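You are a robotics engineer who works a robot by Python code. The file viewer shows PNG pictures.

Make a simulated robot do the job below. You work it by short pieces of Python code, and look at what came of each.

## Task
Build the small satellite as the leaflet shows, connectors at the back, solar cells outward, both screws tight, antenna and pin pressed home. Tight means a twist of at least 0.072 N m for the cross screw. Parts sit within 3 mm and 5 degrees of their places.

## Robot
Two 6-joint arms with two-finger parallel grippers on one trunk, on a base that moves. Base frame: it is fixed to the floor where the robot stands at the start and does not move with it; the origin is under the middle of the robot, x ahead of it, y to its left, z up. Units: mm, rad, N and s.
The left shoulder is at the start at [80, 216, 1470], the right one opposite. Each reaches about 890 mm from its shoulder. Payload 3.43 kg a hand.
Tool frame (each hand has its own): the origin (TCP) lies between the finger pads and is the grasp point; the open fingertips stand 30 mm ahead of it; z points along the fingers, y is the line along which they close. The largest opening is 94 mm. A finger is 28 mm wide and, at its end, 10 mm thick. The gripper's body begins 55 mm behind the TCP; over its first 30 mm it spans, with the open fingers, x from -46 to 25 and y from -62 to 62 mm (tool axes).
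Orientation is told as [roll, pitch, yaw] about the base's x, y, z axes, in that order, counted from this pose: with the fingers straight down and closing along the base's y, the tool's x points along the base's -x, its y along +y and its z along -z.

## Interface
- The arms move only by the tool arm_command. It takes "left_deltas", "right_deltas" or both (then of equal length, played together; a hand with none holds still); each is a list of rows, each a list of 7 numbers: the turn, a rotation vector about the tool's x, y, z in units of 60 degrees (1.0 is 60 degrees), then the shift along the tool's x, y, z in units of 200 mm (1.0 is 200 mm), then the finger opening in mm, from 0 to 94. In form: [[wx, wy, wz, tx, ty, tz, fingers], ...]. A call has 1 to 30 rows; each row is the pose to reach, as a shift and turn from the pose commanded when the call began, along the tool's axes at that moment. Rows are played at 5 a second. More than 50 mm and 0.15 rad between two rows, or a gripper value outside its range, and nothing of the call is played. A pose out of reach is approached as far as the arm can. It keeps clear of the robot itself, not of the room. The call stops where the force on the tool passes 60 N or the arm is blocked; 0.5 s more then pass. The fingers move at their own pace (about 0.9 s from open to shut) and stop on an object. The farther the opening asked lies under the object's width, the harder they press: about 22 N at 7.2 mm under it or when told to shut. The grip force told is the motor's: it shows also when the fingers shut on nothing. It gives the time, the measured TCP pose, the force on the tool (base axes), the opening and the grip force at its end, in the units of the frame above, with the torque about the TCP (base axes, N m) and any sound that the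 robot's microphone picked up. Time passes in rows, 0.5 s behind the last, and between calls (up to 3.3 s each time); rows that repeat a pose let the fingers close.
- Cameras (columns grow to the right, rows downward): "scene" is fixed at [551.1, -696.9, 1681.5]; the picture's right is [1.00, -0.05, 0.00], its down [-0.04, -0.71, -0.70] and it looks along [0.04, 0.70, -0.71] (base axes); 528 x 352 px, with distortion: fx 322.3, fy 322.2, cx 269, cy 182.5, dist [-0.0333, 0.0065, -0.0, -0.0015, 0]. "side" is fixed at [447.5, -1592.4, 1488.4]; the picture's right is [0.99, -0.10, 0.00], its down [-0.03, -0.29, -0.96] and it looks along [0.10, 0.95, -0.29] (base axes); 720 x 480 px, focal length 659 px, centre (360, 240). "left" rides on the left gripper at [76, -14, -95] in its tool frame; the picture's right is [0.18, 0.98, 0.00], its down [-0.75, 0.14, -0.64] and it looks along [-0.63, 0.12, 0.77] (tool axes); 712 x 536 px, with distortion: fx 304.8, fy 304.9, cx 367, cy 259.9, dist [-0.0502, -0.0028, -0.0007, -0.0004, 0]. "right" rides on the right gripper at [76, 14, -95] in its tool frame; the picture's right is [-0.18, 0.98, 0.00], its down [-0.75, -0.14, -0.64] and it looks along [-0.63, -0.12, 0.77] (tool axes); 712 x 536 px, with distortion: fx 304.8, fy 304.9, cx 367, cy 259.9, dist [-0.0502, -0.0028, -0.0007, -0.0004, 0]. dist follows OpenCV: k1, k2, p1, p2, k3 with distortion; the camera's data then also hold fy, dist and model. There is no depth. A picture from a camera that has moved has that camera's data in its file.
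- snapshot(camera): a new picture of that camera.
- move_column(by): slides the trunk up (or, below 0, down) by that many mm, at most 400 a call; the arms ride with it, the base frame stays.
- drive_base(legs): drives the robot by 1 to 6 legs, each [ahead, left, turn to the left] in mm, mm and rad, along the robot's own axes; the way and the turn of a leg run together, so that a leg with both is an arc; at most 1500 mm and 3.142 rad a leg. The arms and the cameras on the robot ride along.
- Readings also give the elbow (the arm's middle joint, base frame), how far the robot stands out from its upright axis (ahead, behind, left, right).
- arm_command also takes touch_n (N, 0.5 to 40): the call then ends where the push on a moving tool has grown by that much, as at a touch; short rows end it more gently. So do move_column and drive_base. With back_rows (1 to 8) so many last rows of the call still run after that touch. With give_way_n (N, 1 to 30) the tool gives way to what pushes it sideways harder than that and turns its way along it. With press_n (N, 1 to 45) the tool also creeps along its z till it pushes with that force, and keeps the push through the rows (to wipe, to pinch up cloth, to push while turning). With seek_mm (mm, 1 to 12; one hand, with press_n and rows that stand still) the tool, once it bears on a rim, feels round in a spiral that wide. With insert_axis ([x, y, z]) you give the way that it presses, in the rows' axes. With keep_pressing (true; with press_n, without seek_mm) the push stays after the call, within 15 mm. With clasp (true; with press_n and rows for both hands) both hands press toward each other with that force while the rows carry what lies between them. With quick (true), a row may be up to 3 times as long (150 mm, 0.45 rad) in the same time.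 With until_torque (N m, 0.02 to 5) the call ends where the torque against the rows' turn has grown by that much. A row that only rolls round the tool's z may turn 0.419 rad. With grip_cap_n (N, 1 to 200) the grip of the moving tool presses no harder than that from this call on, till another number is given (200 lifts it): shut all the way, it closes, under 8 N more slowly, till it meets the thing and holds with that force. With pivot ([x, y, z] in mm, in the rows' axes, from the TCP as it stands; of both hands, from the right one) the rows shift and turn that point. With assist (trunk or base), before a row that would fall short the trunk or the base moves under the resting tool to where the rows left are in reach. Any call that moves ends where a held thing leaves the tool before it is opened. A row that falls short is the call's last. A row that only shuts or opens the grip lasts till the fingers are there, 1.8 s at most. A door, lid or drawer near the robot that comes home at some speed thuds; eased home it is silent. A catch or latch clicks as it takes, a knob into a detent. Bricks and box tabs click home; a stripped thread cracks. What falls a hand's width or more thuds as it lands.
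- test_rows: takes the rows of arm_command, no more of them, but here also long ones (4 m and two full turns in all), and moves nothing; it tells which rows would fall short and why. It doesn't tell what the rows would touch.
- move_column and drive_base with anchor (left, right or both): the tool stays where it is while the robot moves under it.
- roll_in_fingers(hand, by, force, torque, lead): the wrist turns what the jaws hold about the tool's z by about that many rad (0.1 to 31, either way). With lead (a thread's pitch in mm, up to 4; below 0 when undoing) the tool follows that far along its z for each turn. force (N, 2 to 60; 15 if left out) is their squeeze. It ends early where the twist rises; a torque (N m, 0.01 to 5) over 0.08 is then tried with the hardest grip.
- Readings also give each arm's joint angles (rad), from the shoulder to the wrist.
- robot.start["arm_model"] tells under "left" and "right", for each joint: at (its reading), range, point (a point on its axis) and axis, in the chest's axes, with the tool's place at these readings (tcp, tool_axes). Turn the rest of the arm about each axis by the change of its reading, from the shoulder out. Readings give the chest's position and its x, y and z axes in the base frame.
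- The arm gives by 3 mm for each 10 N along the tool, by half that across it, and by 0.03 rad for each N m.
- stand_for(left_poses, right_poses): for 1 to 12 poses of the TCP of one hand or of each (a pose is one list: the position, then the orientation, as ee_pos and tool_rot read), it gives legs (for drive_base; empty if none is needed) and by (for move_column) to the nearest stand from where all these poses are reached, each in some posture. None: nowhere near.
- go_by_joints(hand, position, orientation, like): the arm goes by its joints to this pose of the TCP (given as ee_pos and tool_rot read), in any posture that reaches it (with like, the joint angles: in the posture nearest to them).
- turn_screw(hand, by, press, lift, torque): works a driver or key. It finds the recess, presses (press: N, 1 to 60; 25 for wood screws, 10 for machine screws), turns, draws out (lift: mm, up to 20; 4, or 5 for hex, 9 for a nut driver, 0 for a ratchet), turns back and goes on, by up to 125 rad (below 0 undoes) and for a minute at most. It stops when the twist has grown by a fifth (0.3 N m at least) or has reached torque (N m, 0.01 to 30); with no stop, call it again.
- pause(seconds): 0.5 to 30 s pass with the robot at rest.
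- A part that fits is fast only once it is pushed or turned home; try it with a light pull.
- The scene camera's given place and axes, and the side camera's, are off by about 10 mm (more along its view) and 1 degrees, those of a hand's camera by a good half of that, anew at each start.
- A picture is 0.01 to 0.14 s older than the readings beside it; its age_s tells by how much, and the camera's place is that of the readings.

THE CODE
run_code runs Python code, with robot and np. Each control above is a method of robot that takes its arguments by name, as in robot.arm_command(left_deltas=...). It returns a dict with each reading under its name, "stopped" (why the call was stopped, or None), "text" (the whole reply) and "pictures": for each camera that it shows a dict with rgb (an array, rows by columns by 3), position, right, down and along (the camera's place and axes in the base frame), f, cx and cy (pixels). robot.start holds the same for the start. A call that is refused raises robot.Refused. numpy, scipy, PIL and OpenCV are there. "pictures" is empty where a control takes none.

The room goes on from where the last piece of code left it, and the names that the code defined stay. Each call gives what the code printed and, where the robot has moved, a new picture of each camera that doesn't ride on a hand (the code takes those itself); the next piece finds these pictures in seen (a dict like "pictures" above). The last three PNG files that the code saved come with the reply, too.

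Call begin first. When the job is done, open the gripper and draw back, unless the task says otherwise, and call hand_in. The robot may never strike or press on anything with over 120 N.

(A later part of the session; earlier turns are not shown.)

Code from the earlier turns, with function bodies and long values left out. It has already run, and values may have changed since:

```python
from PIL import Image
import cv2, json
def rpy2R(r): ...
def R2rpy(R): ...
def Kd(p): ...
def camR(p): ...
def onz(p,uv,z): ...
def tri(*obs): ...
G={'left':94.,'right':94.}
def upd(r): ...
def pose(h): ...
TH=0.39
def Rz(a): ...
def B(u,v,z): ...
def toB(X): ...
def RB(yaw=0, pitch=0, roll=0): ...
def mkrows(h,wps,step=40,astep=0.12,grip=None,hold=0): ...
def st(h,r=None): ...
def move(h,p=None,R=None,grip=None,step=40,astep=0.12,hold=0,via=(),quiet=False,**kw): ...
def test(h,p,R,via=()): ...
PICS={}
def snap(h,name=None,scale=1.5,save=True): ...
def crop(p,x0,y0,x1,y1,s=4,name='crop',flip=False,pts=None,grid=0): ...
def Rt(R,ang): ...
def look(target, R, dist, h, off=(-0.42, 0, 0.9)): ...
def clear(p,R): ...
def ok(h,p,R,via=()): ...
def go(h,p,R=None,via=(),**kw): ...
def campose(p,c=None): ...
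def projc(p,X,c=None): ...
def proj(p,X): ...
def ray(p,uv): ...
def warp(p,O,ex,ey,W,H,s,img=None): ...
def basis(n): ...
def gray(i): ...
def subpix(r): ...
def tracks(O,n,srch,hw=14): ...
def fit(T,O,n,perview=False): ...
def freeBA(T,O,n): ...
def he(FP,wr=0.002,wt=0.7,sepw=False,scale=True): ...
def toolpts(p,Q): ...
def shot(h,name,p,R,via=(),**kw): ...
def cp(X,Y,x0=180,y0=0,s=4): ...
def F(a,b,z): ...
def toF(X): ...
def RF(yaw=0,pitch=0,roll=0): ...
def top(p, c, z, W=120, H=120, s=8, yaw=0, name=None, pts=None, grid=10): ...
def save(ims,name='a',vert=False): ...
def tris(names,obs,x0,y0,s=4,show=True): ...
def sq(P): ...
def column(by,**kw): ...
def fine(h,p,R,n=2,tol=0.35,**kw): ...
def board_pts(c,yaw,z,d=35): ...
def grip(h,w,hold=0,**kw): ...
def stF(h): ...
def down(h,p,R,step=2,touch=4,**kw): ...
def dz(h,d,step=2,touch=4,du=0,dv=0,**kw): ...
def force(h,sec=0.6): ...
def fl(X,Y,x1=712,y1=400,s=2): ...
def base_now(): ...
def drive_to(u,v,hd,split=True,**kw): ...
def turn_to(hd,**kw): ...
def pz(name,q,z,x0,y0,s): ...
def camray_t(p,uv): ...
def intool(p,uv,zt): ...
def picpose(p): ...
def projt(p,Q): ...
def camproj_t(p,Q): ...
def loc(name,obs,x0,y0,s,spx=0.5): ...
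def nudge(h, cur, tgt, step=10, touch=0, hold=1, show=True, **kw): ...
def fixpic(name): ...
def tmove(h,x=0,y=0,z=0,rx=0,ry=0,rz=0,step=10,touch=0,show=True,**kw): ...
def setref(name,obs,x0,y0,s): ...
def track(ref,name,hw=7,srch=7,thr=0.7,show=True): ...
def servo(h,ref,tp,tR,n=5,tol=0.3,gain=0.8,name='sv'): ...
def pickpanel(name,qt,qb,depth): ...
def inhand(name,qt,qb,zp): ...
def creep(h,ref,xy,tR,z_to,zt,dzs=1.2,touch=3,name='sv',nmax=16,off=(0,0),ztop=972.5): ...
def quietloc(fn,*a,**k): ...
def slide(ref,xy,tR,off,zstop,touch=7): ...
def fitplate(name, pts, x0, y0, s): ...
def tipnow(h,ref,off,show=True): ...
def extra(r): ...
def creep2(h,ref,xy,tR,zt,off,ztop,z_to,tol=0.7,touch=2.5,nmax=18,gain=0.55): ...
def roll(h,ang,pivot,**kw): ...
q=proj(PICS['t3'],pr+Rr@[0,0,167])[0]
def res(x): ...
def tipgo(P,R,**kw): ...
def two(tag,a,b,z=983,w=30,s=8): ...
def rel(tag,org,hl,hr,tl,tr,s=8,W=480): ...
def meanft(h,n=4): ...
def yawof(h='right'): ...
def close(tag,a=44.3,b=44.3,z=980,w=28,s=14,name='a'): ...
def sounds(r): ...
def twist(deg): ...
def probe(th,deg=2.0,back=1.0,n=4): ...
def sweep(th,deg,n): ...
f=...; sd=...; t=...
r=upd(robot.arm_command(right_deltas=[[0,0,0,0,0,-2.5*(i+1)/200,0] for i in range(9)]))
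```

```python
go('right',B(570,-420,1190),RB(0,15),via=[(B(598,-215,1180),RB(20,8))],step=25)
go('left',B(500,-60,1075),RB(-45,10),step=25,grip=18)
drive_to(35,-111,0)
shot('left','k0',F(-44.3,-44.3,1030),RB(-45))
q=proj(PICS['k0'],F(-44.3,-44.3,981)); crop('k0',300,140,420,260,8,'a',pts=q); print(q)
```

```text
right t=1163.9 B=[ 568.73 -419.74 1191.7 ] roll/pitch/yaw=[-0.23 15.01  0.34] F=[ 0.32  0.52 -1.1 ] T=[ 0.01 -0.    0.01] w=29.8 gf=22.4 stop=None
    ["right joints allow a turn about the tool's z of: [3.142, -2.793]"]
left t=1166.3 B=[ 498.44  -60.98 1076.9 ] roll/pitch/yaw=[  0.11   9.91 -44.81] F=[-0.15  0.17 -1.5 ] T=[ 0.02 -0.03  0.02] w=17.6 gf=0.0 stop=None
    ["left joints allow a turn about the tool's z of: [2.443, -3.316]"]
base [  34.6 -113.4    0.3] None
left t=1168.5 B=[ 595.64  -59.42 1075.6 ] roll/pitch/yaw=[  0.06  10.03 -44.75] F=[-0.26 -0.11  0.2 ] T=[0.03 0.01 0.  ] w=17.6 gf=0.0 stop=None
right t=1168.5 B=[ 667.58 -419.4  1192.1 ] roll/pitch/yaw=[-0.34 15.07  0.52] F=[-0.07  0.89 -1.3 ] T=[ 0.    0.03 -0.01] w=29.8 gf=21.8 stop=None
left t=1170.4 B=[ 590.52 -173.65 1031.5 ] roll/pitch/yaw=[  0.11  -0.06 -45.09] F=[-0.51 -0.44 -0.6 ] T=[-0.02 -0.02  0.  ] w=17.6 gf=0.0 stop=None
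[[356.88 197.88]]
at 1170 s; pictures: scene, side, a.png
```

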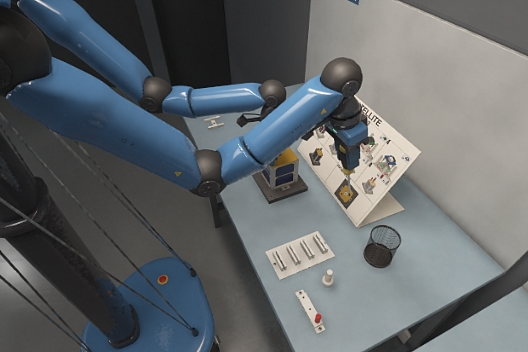

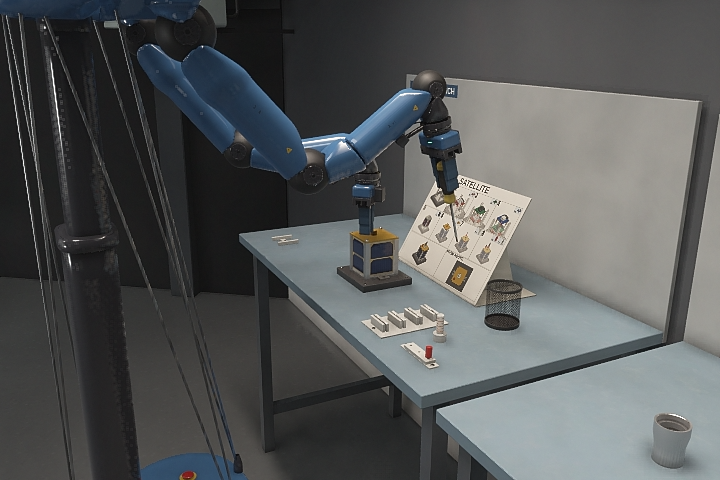

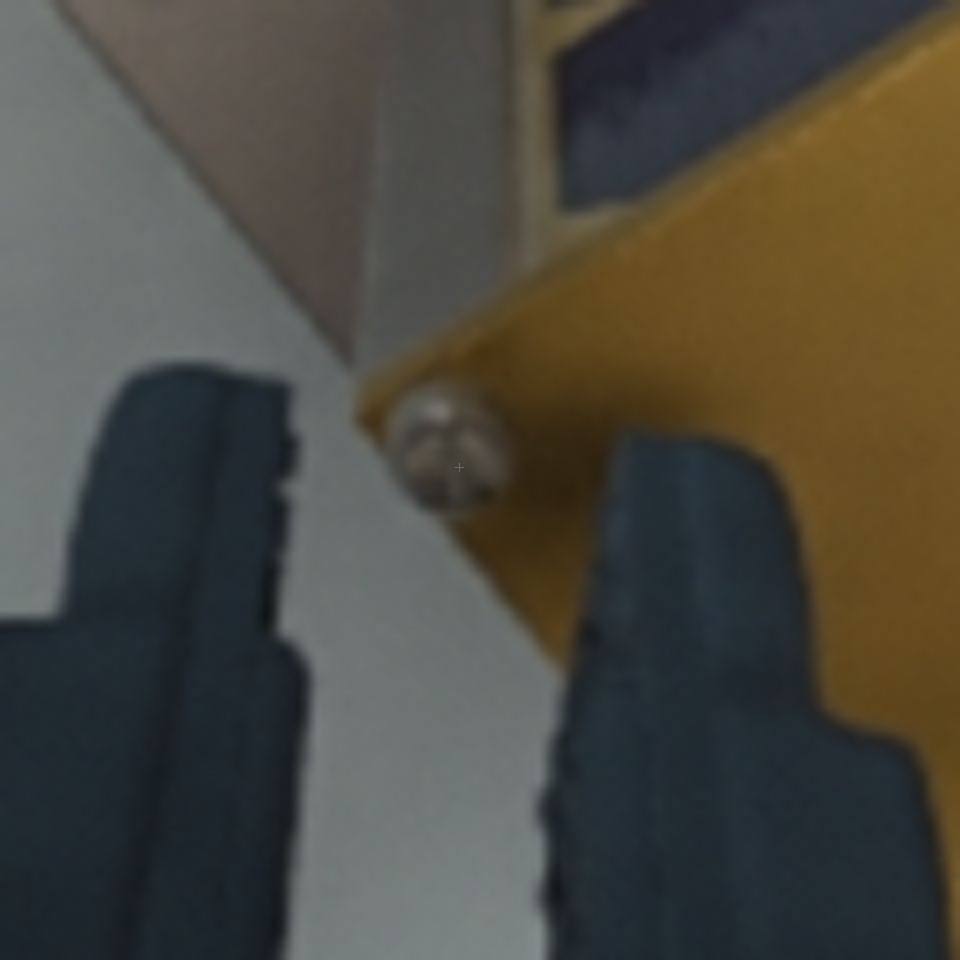

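```python
o=intool('k0',cp(449,455,300,140,8),1031.3-980.5); print(o)
tmove('left',x=o[0],y=o[1],z=17,step=6)
r=tmove('left',z=10,step=1,touch=2.5)
snap('left','k1',save=False); crop('k1',300,170,420,290,8,'a',pts=camproj_t(PICS['k1'],[[0,0,27]]))
```

```text
[-1.04  1.06 50.8 ]
   frame: [ -43.06  -45.97 1013.3 ] rpy=[ -0.    -0.17 -43.84] F=[ 1.02 -0.42 -0.9 ] T=[ 0.01  0.01 -0.04] w=17.6 
left t=1173.2 B=[ 592.54 -172.42 1009.4 ] roll/pitch/yaw=[  0.11  -0.06 -45.09] F=[0.26 0.11 0.8 ] T=[ 0.01 -0.01 -0.01] w=17.6 gf=0.7 stop=stopped in row 8 (left hand): the force on the tool changed by as much as was asked; the commanded pose now lies on the row's line, as far along as the tool got
   frame: [ -44.51  -43.91 1009.4 ] rpy=[  0.11  -0.06 -43.84] F=[0.26 0.11 0.8 ] T=[ 0.01 -0.01 -0.01] w=17.6 STOP
at 1173 s; pictures: scene, side, a.png
```

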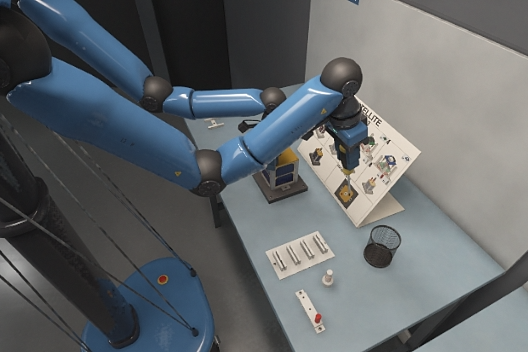

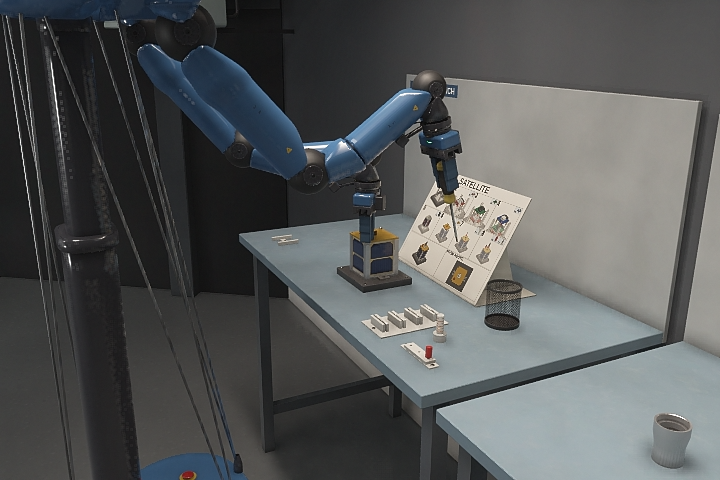

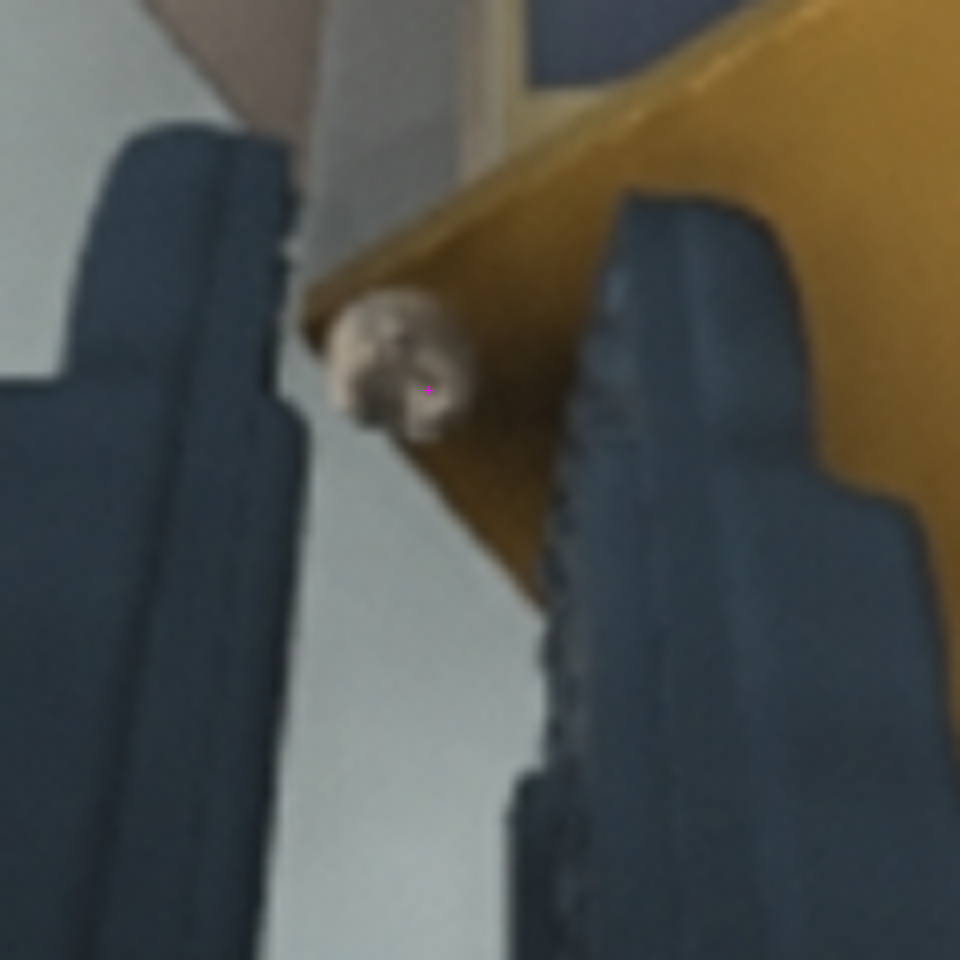

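```python
def rows1(h,x=0,y=0,z=0,rz=0,n=1,**kw):
    r=upd(robot.arm_command(**{h+'_deltas':[[0,0,rz*(i+1)/n/60,x*(i+1)/n/200,y*(i+1)/n/200,z*(i+1)/n/200,G[h]] for i in range(n)]},**kw)); sounds(r); return r
def mft(h,n=4):
    Fs=[];Ts=[]
    for i in range(n):
        r=upd(robot.pause(seconds=0.5)); Fs.append(r[h+'_ft_force']); Ts.append(r[h+'_wrist_torque'])
    R=pose(h)[1]
    print(f"yaw {yawof(h):.2f} z {pose(h)[0][2]:.1f} Ftool {np.round(R.T@np.mean(Fs,0),1)} Tz {np.mean(Ts,0)[2]:.3f} sd {np.std(np.array(Ts)[:,2]):.3f} w {r[h+'_grip_width']} gf {r[h+'_grasp_force']}")
    return R.T@np.mean(Fs,0),np.mean(Ts,0)[2]
mft('left',3)
rows1('left',y=-1.2,x=0.8); mft('left',2)
rows1('left',z=1.0); mft('left',2)
```

```text
yaw -45.09 z 1009.4 Ftool [ 0.2  0.1 -1.1] Tz -0.013 sd 0.012 w 17.6 gf 0.3
yaw -45.09 z 1008.2 Ftool [ 0.7  1.2 -0.7] Tz 0.015 sd 0.005 w 17.6 gf 0.8
yaw -45.15 z 1008.1 Ftool [-0.7  0.4 -2.3] Tz -0.005 sd 0.005 w 17.7 gf 0.2
at 1178 s; pictures: scene, side
```

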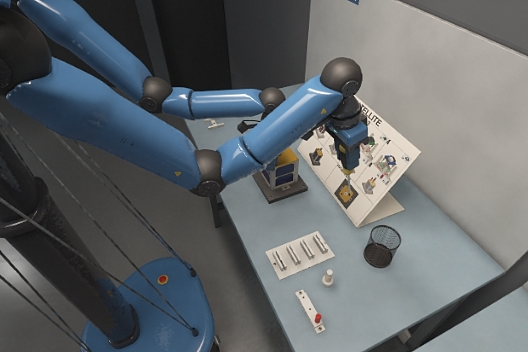

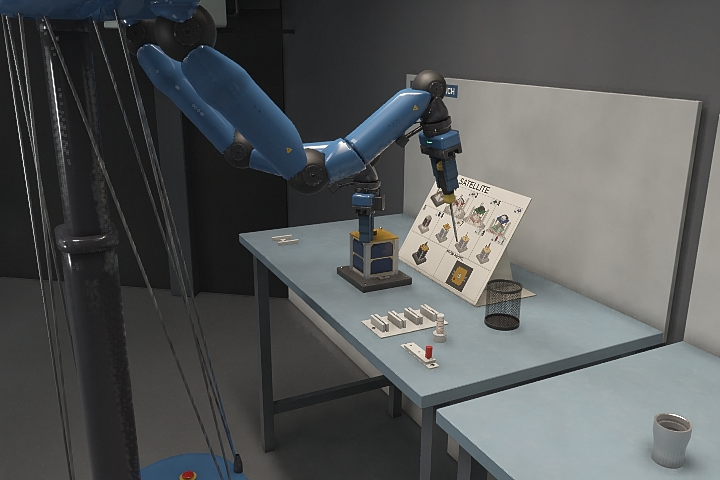

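```python
rows1('left',z=-1.7); mft('left',2)
grip('left',0,hold=1); f,t0=mft('left',6)
if abs(f[1])>2: rows1('left',y=float(np.clip(f[1]*0.15,-1.5,1.5))); mft('left',4)
snap('left','k2',save=False)
for i in range(6):
    rows1('left',rz=2); f,t=mft('left',6)
    if t>0.12: break
snap('left','k3',save=False)
ims=[]
for n in ['k2','k3']:
    crop(n,330,190,380,250,11,'a'); ims.append(np.array(Image.open('a.png')))
Image.fromarray(np.hstack(ims)).save('a.png')
```

```text
yaw -45.15 z 1009.1 Ftool [-0.4 -0.   0.2] Tz 0.000 sd 0.010 w 17.6 gf 0.0
left t=1180.5 B=[ 591.8  -172.12 1008.7 ] roll/pitch/yaw=[  0.17  -0.11 -45.15] F=[0.54 0.53 0.  ] T=[0.03 0.02 0.  ] w=8.0 gf=21.7 stop=None
yaw -45.15 z 1008.7 Ftool [0.  0.5 0. ] Tz -0.002 sd 0.015 w 8.0 gf 22.4
yaw -46.75 z 1008.6 Ftool [ 0.6 -0.2 -0.9] Tz 0.018 sd 0.025 w 7.9 gf 21.8
yaw -48.99 z 1008.7 Ftool [ 0.6 -0.5 -0.3] Tz -0.008 sd 0.019 w 7.8 gf 22.2
yaw -50.99 z 1008.8 Ftool [-0.1 -2.9 -0. ] Tz 0.002 sd 0.029 w 7.9 gf 22.8
yaw -52.83 z 1008.8 Ftool [-1.2 -2.1 -0.1] Tz 0.003 sd 0.015 w 7.9 gf 22.3
yaw -55.00 z 1009.8 Ftool [-0.4 -2.9  0. ] Tz -0.015 sd 0.011 w 7.6 gf 21.4
yaw -57.07 z 1009.9 Ftool [ 0.8 -0.7 -0.2] Tz -0.015 sd 0.031 w 7.6 gf 21.5
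at 1205 s; pictures: scene, side, a.png
```

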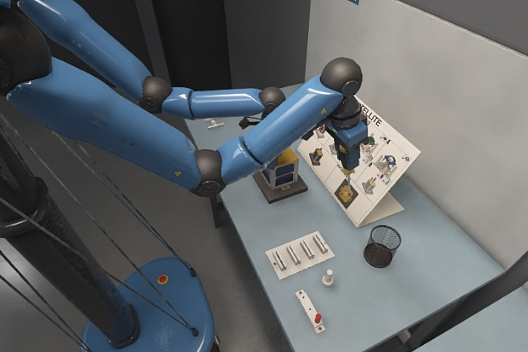

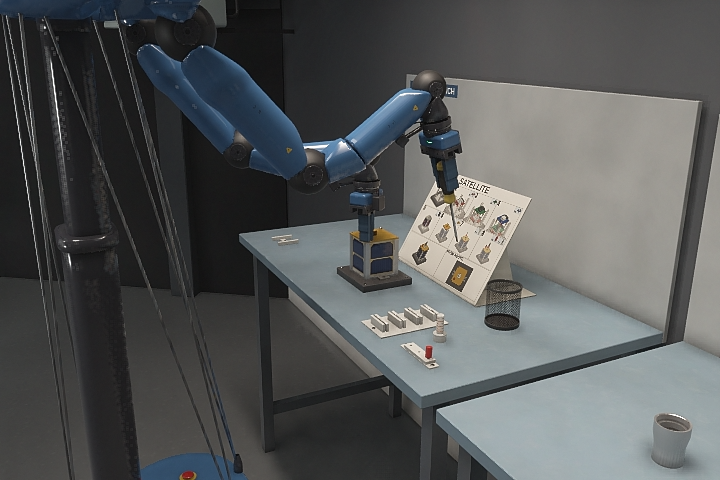

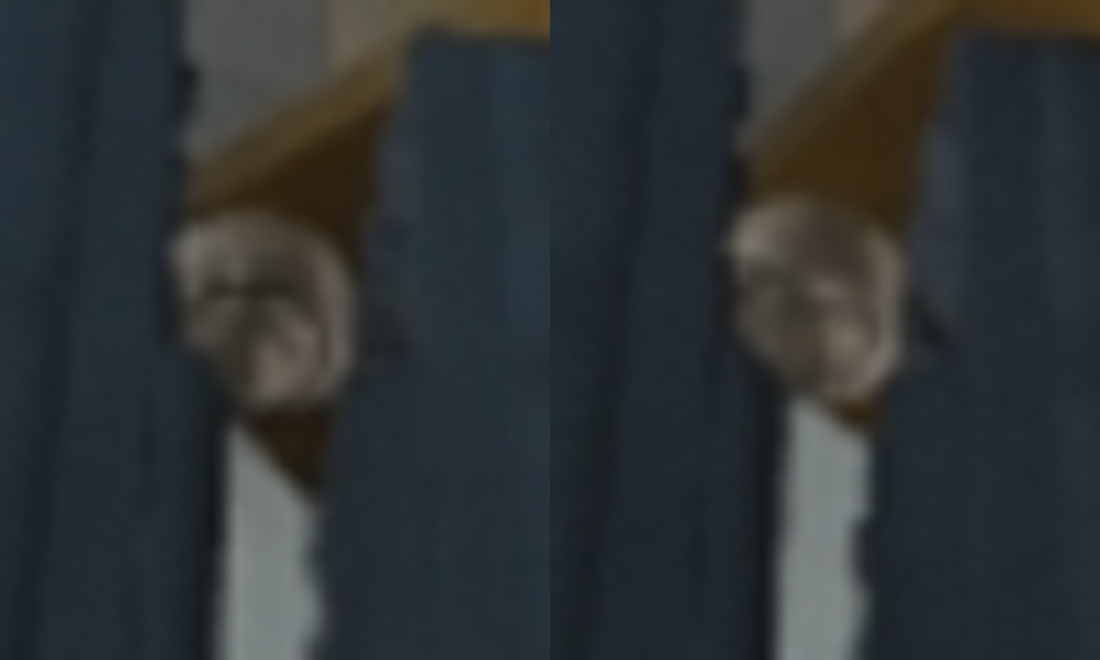

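```python
def sweepL(th,deg,n,h='left'):
    y0=yawof(h); r=rows1(h,rz=deg,n=n,until_torque=th)
    print('th',th,'from',round(y0,1),'turned',round(y0-yawof(h),2),'T end',r[h+'_wrist_torque'][2],'F',toB(r[h+'_ft_force']),'w',r[h+'_grip_width']); return r
rows1('left',z=0.7)
r=sweepL(0.09,36,9); mft('left',4)
snap('left','k4',save=False)
ims=[]
for n in ['k2','k3','k4']:
    a=PICS[n]['rgb'][200:240,338:374].astype(float); a=(a-a.min())/(np.percentile(a,99.5)-a.min()); a=(np.clip(a,0,1)*255).astype(np.uint8)
    ims.append(cv2.resize(a,None,fx=11,fy=11,interpolation=cv2.INTER_CUBIC))
Image.fromarray(np.hstack(ims)).save('a.png')
```

```text
th 0.09 from -57.1 turned 35.64 T end 0.01 F [2.09 0.87 4.  ] w 7.7
yaw -92.88 z 1010.1 Ftool [ 1.4  2.5 -3.6] Tz -0.012 sd 0.043 w 7.6 gf 22.0
at 1210 s; pictures: scene, side, a.png
```

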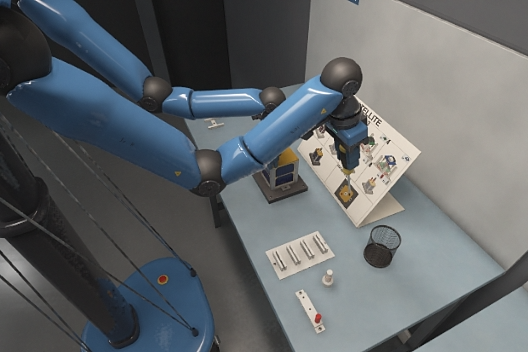

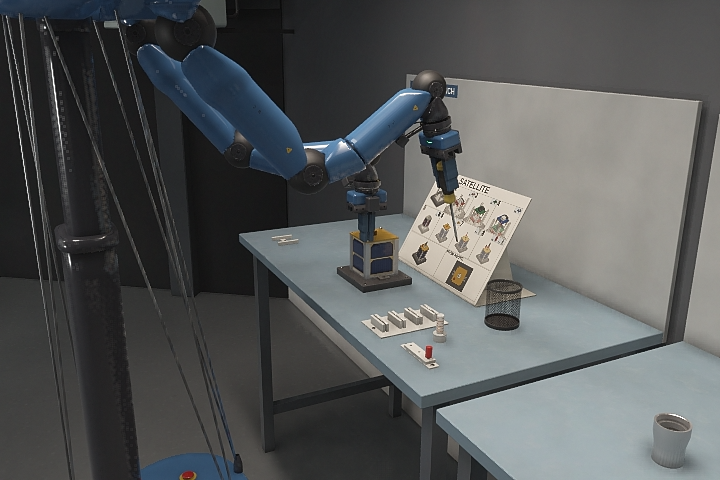

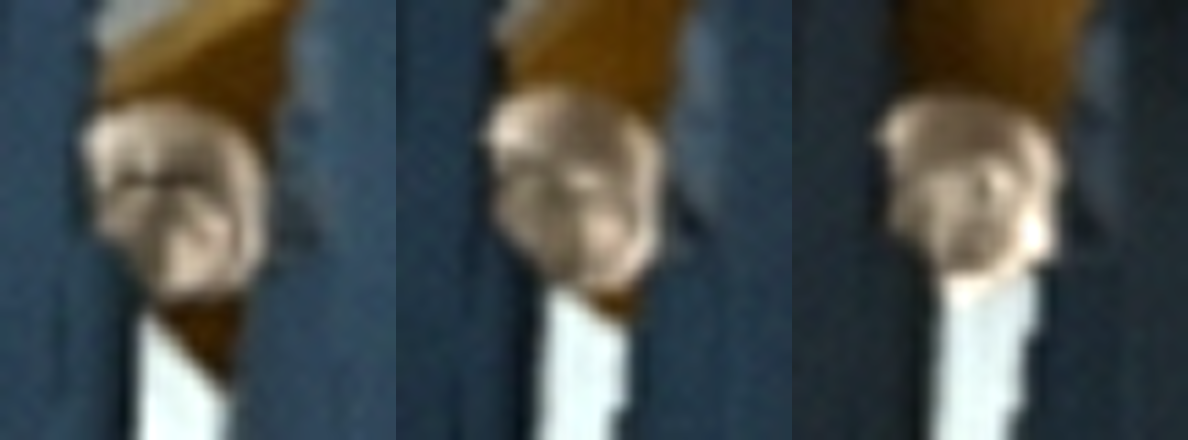

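```python
grip('left',17.6,hold=1); rows1('left',z=-3)
p,R=PICS['k1']['tcp'],PICS['k1']['R']
go('left',p+B(0,0,2.5),R,hold=1,astep=0.1); move('left',p+B(0,0,0.8),R,step=1,touch_n=3); upd(robot.pause(seconds=0.5))
snap('left','k5',save=False)
shot('left','k6',PICS['k0']['tcp'],PICS['k0']['R'],step=8)
def enh(n,x0,y0,w=30,s=10):
    a=PICS[n]['rgb'][y0:y0+w,x0:x0+w].astype(float); a=(a-a.min())/(np.percentile(a,99.8)-a.min()); a=(np.clip(a,0,1)*255).astype(np.uint8)
    return cv2.resize(a,None,fx=s,fy=s,interpolation=cv2.INTER_CUBIC)
Image.fromarray(np.vstack([np.hstack([enh('k1',333,198,36,14),enh('k5',333,198,36,14)]),np.hstack([enh('k0',338,178,36,14),enh('k6',338,178,36,14)])])).save('a.png')
```

```text
left t=1211.6 B=[ 592.66 -171.61 1009.6 ] roll/pitch/yaw=[  0.    -0.11 -92.88] F=[-0.04 -0.09  0.1 ] T=[-0.02  0.03 -0.03] w=17.4 gf=0.2 stop=None
left t=1214.4 B=[ 592.09 -172.46 1012.1 ] roll/pitch/yaw=[  0.29   0.11 -44.92] F=[ 0.41 -0.06  0.9 ] T=[ 0.04  0.02 -0.01] w=17.4 gf=0.0 stop=None
    ["left joints allow a turn about the tool's z of: [2.618, -3.142]"]
left t=1215.1 B=[ 592.69 -172.05 1008.6 ] roll/pitch/yaw=[  0.11  -0.06 -45.49] F=[0.17 0.15 0.1 ] T=[-0.   -0.01  0.  ] w=17.4 gf=0.1 stop=None
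    ["left joints allow a turn about the tool's z of: [2.618, -3.142]"]
left t=1217.1 B=[ 589.35 -173.6  1031.8 ] roll/pitch/yaw=[  0.06  -0.   -44.98] F=[-0.04 -0.09  0.1 ] T=[ 0.01 -0.01 -0.02] w=17.4 gf=0.0 stop=None
at 1217 s; pictures: scene, side, a.png
```

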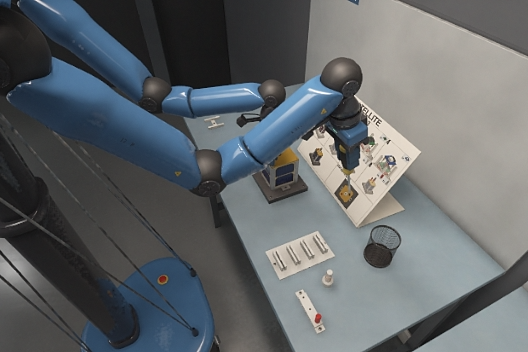

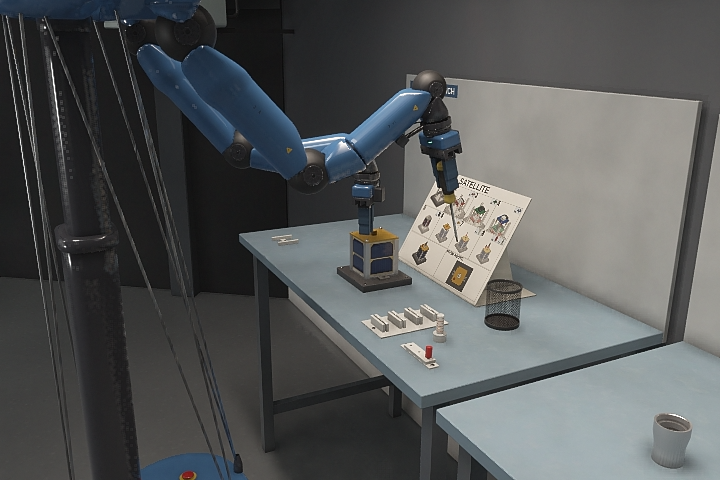

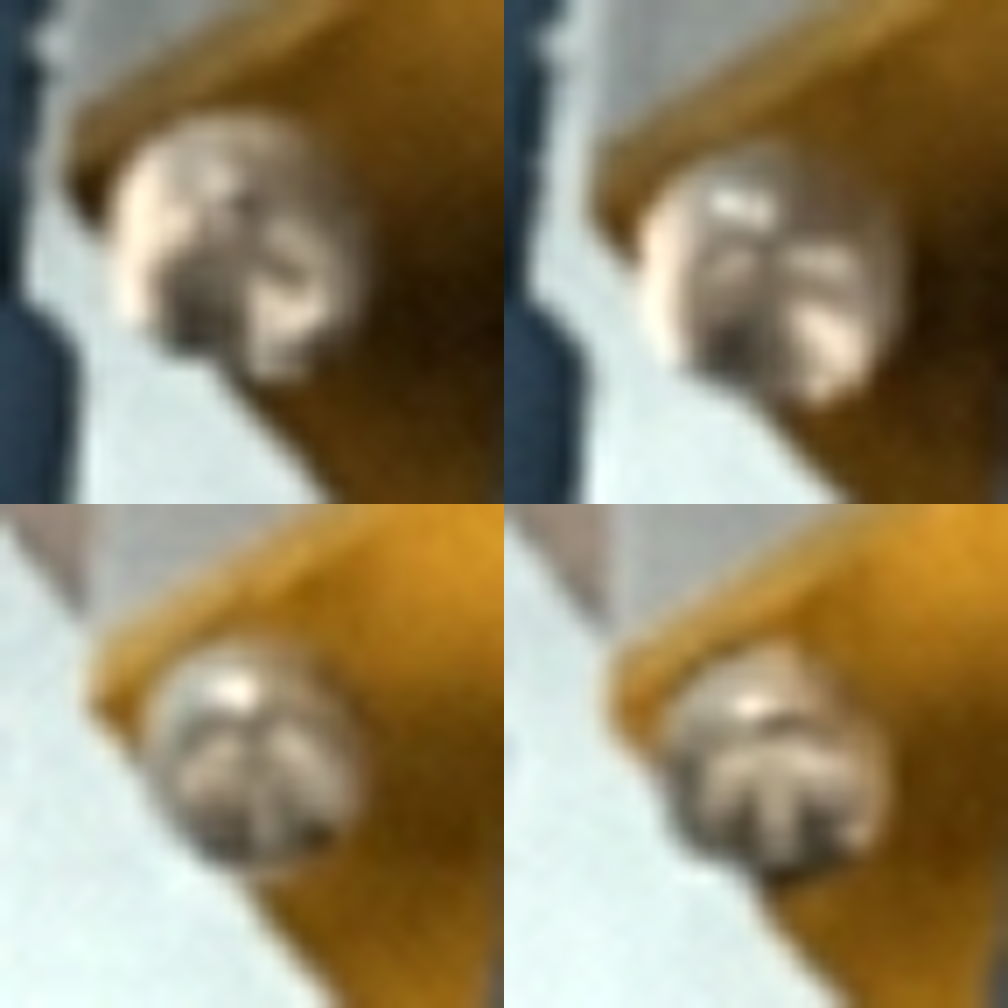

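```python
go('left',B(620,20,1060),RB(-70,45),via=[(B(585,-120,1065),RB(-50,10))],step=25,grip=94)
Rv=RB(-78,68); Pv=F(44.3,44.3,1026)-Rz(TH+np.radians(-78))@[50,0,0]
TIP=np.array([1.5,-2.5,170.])
tipgo(F(44.3,44.3,1003),RB(-8),via=[(B(680,-300,1200),RB(0,10)),(B(690,-130,1190),RB(-8,2))],step=25,hold=1)
go('left',Pv,Rv,step=20,astep=0.08,hold=1)
upd(robot.pause(seconds=0.6))
org=two('m0',44.3,44.3)
```

```text
left t=1219.5 B=[ 623.66   20.86 1058.9 ] roll/pitch/yaw=[ -0.17  44.81 -69.9 ] F=[0.24 0.33 0.1 ] T=[0.02 0.01 0.02] w=94.0 gf=0.1 stop=None
    ["left joints allow a turn about the tool's z of: [1.745, -4.189]"]
Traceback (most recent call last):
  File "code144", line 5, in <module>
    tipgo(F(44.3,44.3,1003),RB(-8),via=[(B(680,-300,1200),RB(0,10)),(B(690,-130,1190),RB(-8,2))],step=25,hold=1)
    ~~~~~^^^^^^^^^^^^^^^^^^^^^^^^^^^^^^^^^^^^^^^^^^^^^^^^^^^^^^^^^^^^^^^^^^^^^^^^^^^^^^^^^^^^^^^^^^^^^^^^^^^^^^^
  File "code111", line 3, in tipgo
    def tipgo(P,R,**kw): return go('right',P-R@TIP,R,**kw)
                                ~~^^^^^^^^^^^^^^^^^^^^^^^^
  File "code10", line 8, in go
    if not o: raise RuntimeError(t)
              ^^^^^^^^^^^^^^^^^^^^^
RuntimeError: right hand would fall short: row 1, 2, 3, 4 (row 1: joint 5 at its end (1 is at the shoulder); short by 10.0 mm and 0.017 rad; another posture of the arm reaches the last pose; with assist the robot looks for a place from which the rows are in reach)
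at 1219 s; pictures: scene, side
```

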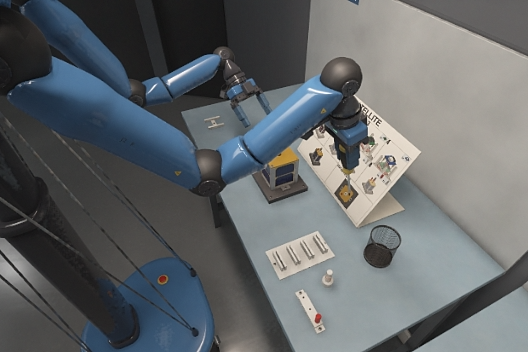

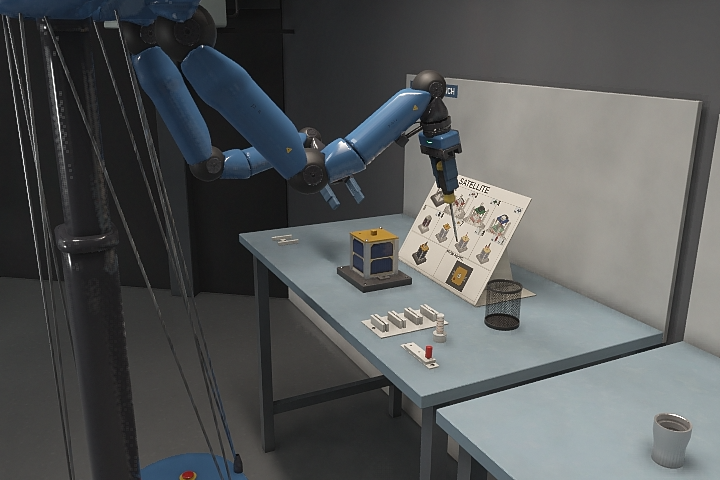

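```python
tipgo(F(44.3,44.3,1003),RB(-8),via=[(B(680,-300,1190),RB(0,15)),(B(692,-130,1184),RB(-8,7))],step=25,hold=1)
go('left',Pv,Rv,step=20,astep=0.08,hold=1)
upd(robot.pause(seconds=0.6))
org=two('m0',44.3,44.3)
```

```text
right t=1223.0 B=[ 681.85  -84.04 1173.2 ] roll/pitch/yaw=[ 0.06 -0.06 -8.31] F=[ 0.08  0.18 -0.5 ] T=[ 0.02 -0.01 -0.01] w=29.8 gf=22.4 stop=None
    ["right joints allow a turn about the tool's z of: [2.443, -3.491]"]
left t=1225.5 B=[ 670.82  -38.53 1025.7 ] roll/pitch/yaw=[ -0.17  68.07 -77.52] F=[-0.15  0.17  0.8 ] T=[-0.01  0.    0.02] w=94.0 gf=0.1 stop=None
    ["left joints allow a turn about the tool's z of: [1.222, -4.712]"]
org [(336, 115), (331, 88)] width 480
tip by reading [  41.41   44.41 1003.2 ]
at 1226 s; pictures: scene, side, a.png
```

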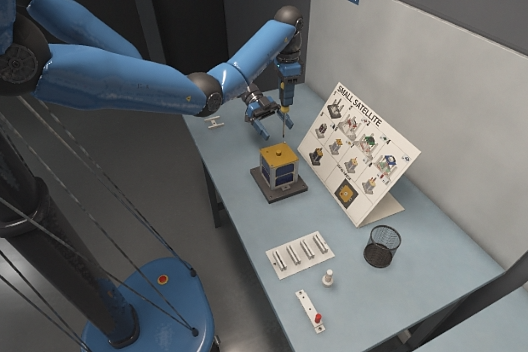

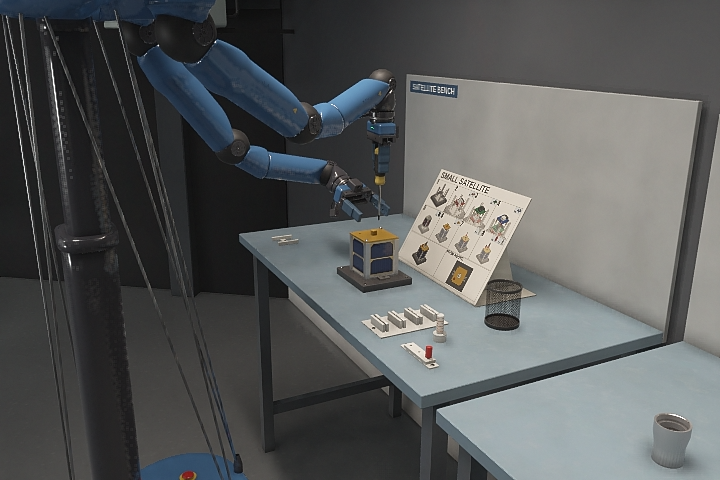

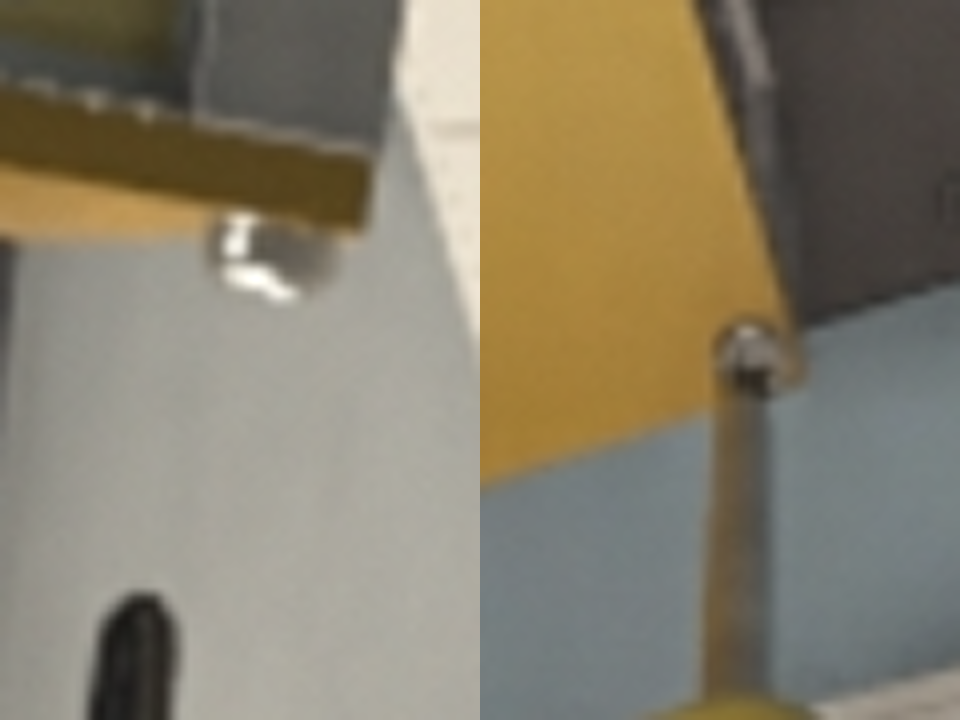

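```python
d=rel('m0',org,(268,292),(747,357),(145,594),(743,366))
dz('right',5-d[2],step=4,touch=3,du=-d[0],dv=-d[1])
upd(robot.pause(seconds=0.6))
org=two('m1',44.3,44.3)
```

```text
[ 44.54  45.97 983.38] [0.1, 0.1]
[  39.16   47.21 1003.71] [0.6, 0.6]
tip - head [-5.38  1.24 20.32]
   frame: [  47.92   46.48 1158.4 ] rpy=[ 0.06  0.06 -7.06] F=[-0.16 -0.91 -0.6 ] T=[0.04 0.   0.  ] w=29.8 
org [(336, 115), (330, 87)] width 480
tip by reading [ 46.12  44.41 988.5 ]
at 1228 s; pictures: scene, side, a.png
```

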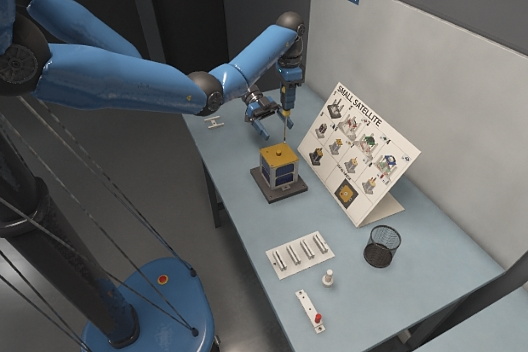

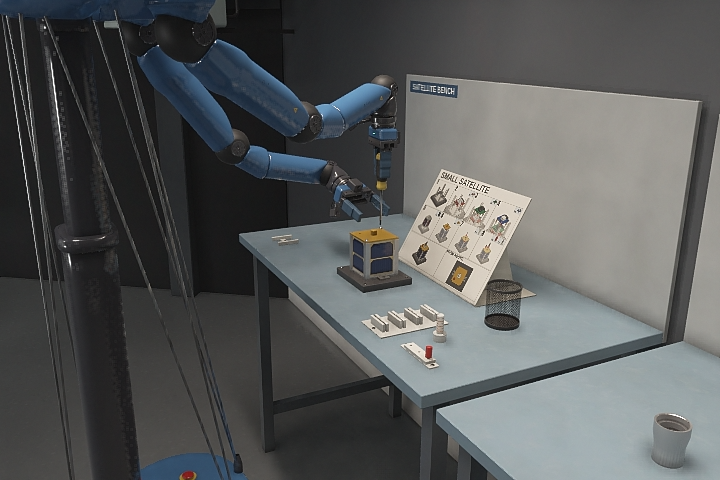

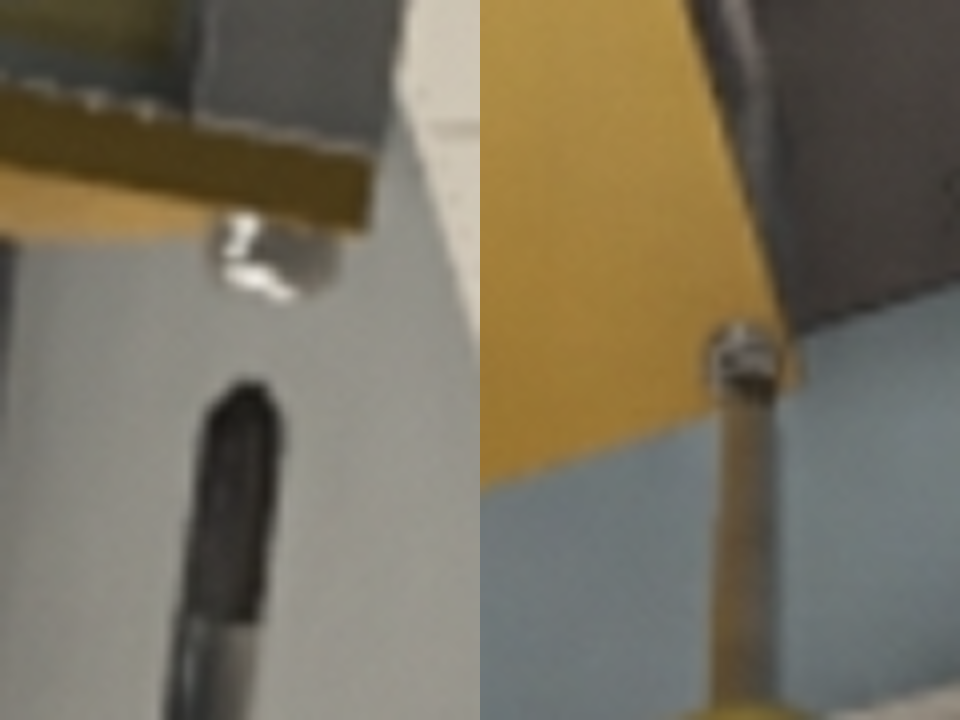

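```python
d=rel('m1',org,(268,292),(743,360),(250,380),(750,370))
p,R=pose('right'); v=R.T@B(-d[0],-d[1],-3); rows1('right',*v,n=3)
for i in range(9):
    rows1('right',z=1.0); f,t=mft('right',1)
    if f[2]<-3.5: break
org=two('m2',44.3,44.3)
```

```text
[ 44.97  45.4  983.39] [0.3, 0.3]
[ 44.46  46.36 989.1 ] [0.4, 0.4]
tip - head [-0.51  0.96  5.71]
yaw -8.31 z 1155.1 Ftool [ 0.4 -0.1  1.4] Tz 0.000 sd 0.000 w 29.8 gf 22.6
yaw -8.31 z 1154.2 Ftool [-0.2  0.4  0.9] Tz -0.030 sd 0.000 w 29.8 gf 22.1
yaw -8.31 z 1151.7 Ftool [0.2 1.  0.7] Tz 0.000 sd 0.000 w 29.8 gf 22.1
yaw -8.31 z 1153.2 Ftool [-0.4  0.4  0.6] Tz 0.020 sd 0.000 w 29.8 gf 22.3
yaw -8.31 z 1151.2 Ftool [-0.1  0.2 -0.7] Tz -0.020 sd 0.000 w 29.8 gf 21.4
yaw -8.31 z 1150.4 Ftool [ 0.5  0.5 -0.6] Tz -0.020 sd 0.000 w 29.8 gf 22.2
yaw -8.31 z 1150.1 Ftool [ 0.2 -0.3 -3.2] Tz -0.030 sd 0.000 w 29.8 gf 22.1
yaw -8.31 z 1150.1 Ftool [ 0.1  0.2 -2.8] Tz 0.000 sd 0.000 w 29.8 gf 21.7
yaw -8.31 z 1150.1 Ftool [ 0.8 -0.6 -4.5] Tz 0.000 sd 0.000 w 29.8 gf 21.6
org [(337, 114), (331, 89)] width 480
tip by reading [ 47.52  42.89 980.1 ]
at 1237 s; pictures: scene, side, a.png
```

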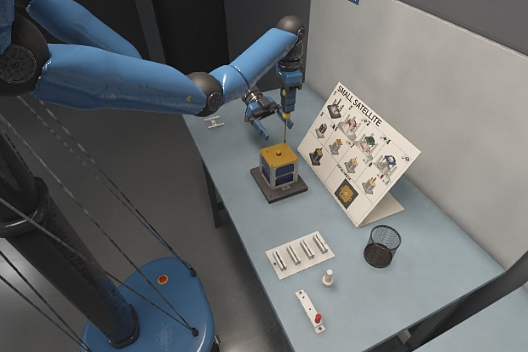

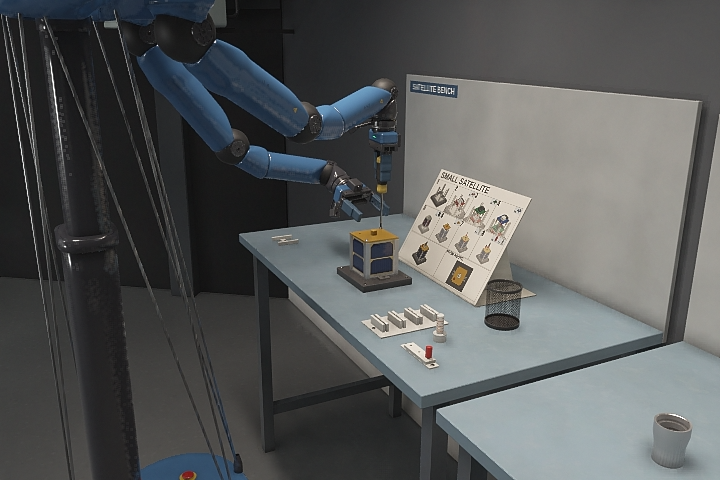

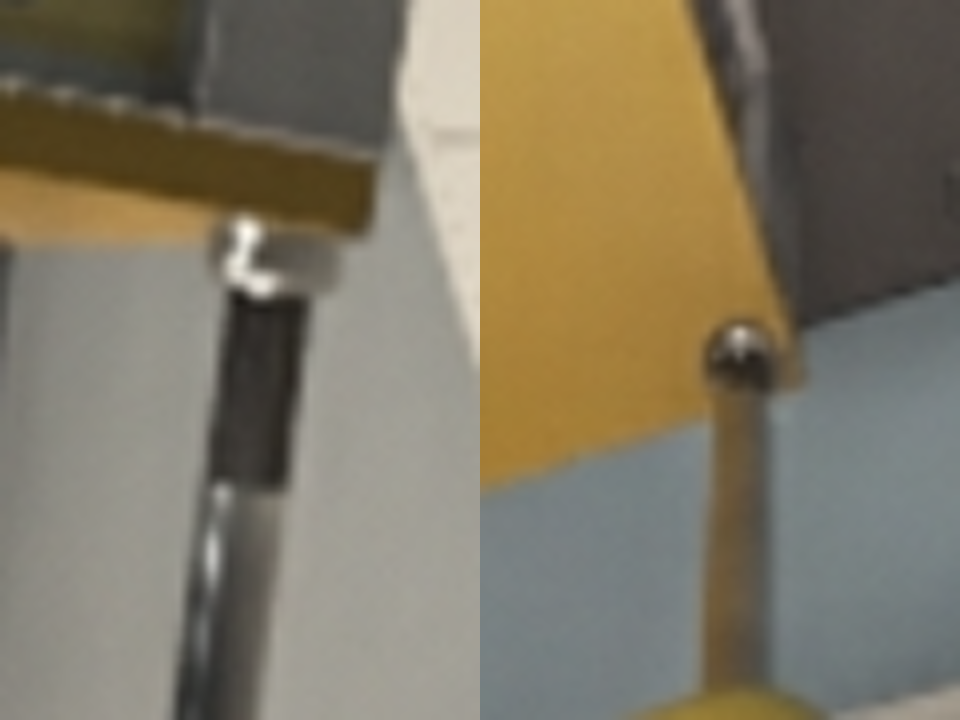

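```python
TIP=np.array([2.5,-1.3,170.])
rows1('right',z=-0.7); mft('right',5)
r=sweep(0.16,20,20); mft('right',6)
if r['stopped']:
    twist(-5); rows1('right',z=1.5); mft('right',4)
    r=sweep(0.20,14,14); mft('right',6)
org=two('m3',44.3,44.3)
```

```text
yaw -8.31 z 1150.1 Ftool [-0.1 -0.3 -4.8] Tz -0.008 sd 0.016 w 29.8 gf 21.9
th 0.16 from -8.3 turned 10.49 T end 0.07 F [ 0.65 -0.27  0.6 ]
    ['stopped in row 13 (right hand): the torque grew by the amount asked; the commanded pose is now the measured one']
yaw -18.68 z 1149.1 Ftool [ 0.3 -0.2 -1.3] Tz 0.063 sd 0.019 w 30.0 gf 21.4
yaw -13.87 z 1149.1 Ftool [ 0.3 -0.2 -2.9] Tz 0.005 sd 0.005 w 30.0 gf 21.8
th 0.2 from -13.9 turned 5.56 T end 0.02 F [ 0.72 -0.62  1.3 ]
    ['stopped in row 8 (right hand): the torque grew by the amount asked; the commanded pose is now the measured one']
yaw -19.42 z 1149.7 Ftool [ 0.1 -0.2 -1. ] Tz 0.033 sd 0.026 w 29.6 gf 22.1
org [(336, 114), (332, 90)] width 480
tip by reading [ 46.23  44.53 979.74]
at 1254 s; pictures: scene, side, a.png
```

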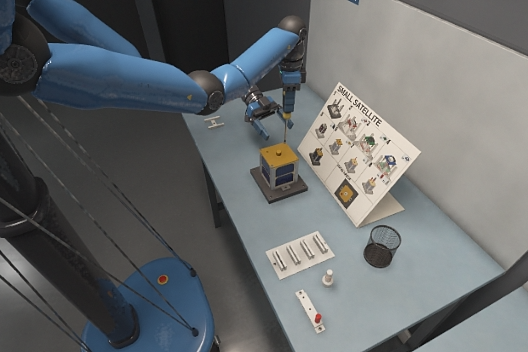

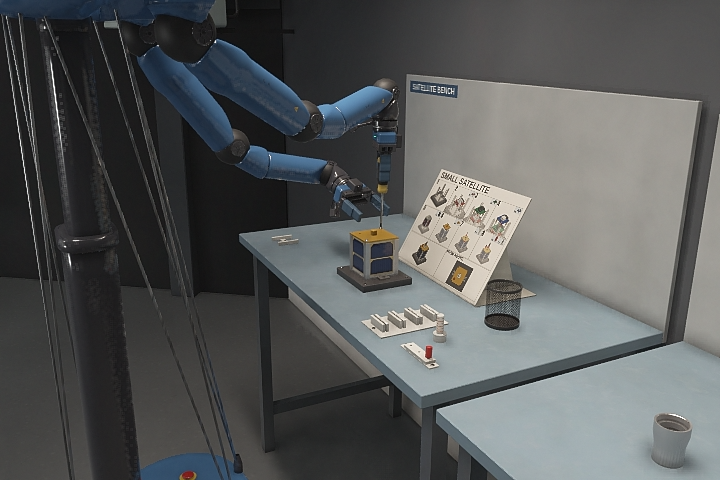

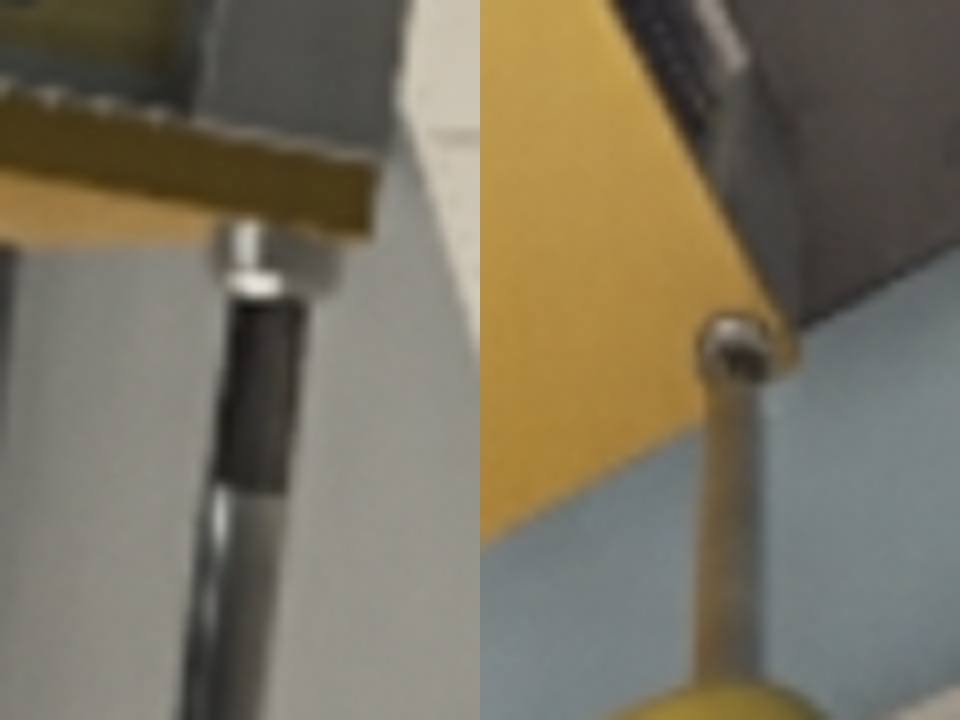

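```python
twist(-4); rows1('right',z=-30,n=10); stF('right')
tmove('left',z=-60,step=20)
drive_to(-60,-111,0)
tipgo(F(-44.3,-44.3,1000),RB(32),via=[(B(588,-170,1180),RB(20))],step=20,hold=1)
Rv=RB(-62,66); Pv=F(-44.3,-44.3,1030)-Rz(TH+np.radians(-62))@[50,0,0]
go('left',Pv,Rv,step=20,astep=0.08,hold=1)
upd(robot.pause(seconds=0.6))
org=two('n0',-44.3,-44.3)
```

```text
frame: [  52.24   44.07 1179.5 ] rpy=[ -0.17  -0.69 -14.16] F=[ 0.67  0.05 -0.4 ] T=[-0.01 -0.04 -0.06] w=29.6 
   frame: [  16.25  147.23 1048.8 ] rpy=[ -0.23  68.01 -76.39] F=[1.08 0.53 1.1 ] T=[-0.01  0.   -0.02] w=94.0 
base [ -60.3 -110.9   -0.3] None
left t=1259.9 B=[ 565.21   16.23 1046.  ] roll/pitch/yaw=[ -0.74  68.07 -77.58] F=[-0.63  0.04  0.1 ] T=[-0.01 -0.01  0.  ] w=94.0 gf=0.0 stop=None
right t=1259.9 B=[ 599.2   -87.58 1176.4 ] roll/pitch/yaw=[ -0.17  -1.03 -15.76] F=[ 0.52 -0.32 -1.3 ] T=[-0.03  0.05  0.02] w=29.6 gf=22.1 stop=None
Traceback (most recent call last):
  File "code149", line 5, in <module>
    tipgo(F(-44.3,-44.3,1000),RB(32),via=[(B(588,-170,1180),RB(20))],step=20,hold=1)
    ~~~~~^^^^^^^^^^^^^^^^^^^^^^^^^^^^^^^^^^^^^^^^^^^^^^^^^^^^^^^^^^^^^^^^^^^^^^^^^^^
  File "code111", line 3, in tipgo
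    def tipgo(P,R,**kw): return go('right',P-R@TIP,R,**kw)
                                ~~^^^^^^^^^^^^^^^^^^^^^^^^
  File "code10", line 8, in go
    if not o: raise RuntimeError(t)
              ^^^^^^^^^^^^^^^^^^^^^
RuntimeError: right hand would fall short: row 3 (row 3: joint 5 at its end (1 is at the shoulder); short by 21.0 mm and 0.157 rad; another posture of the arm reaches the last pose; with assist the robot looks for a place from which the rows are in reach)
at 1260 s; pictures: scene, side
```

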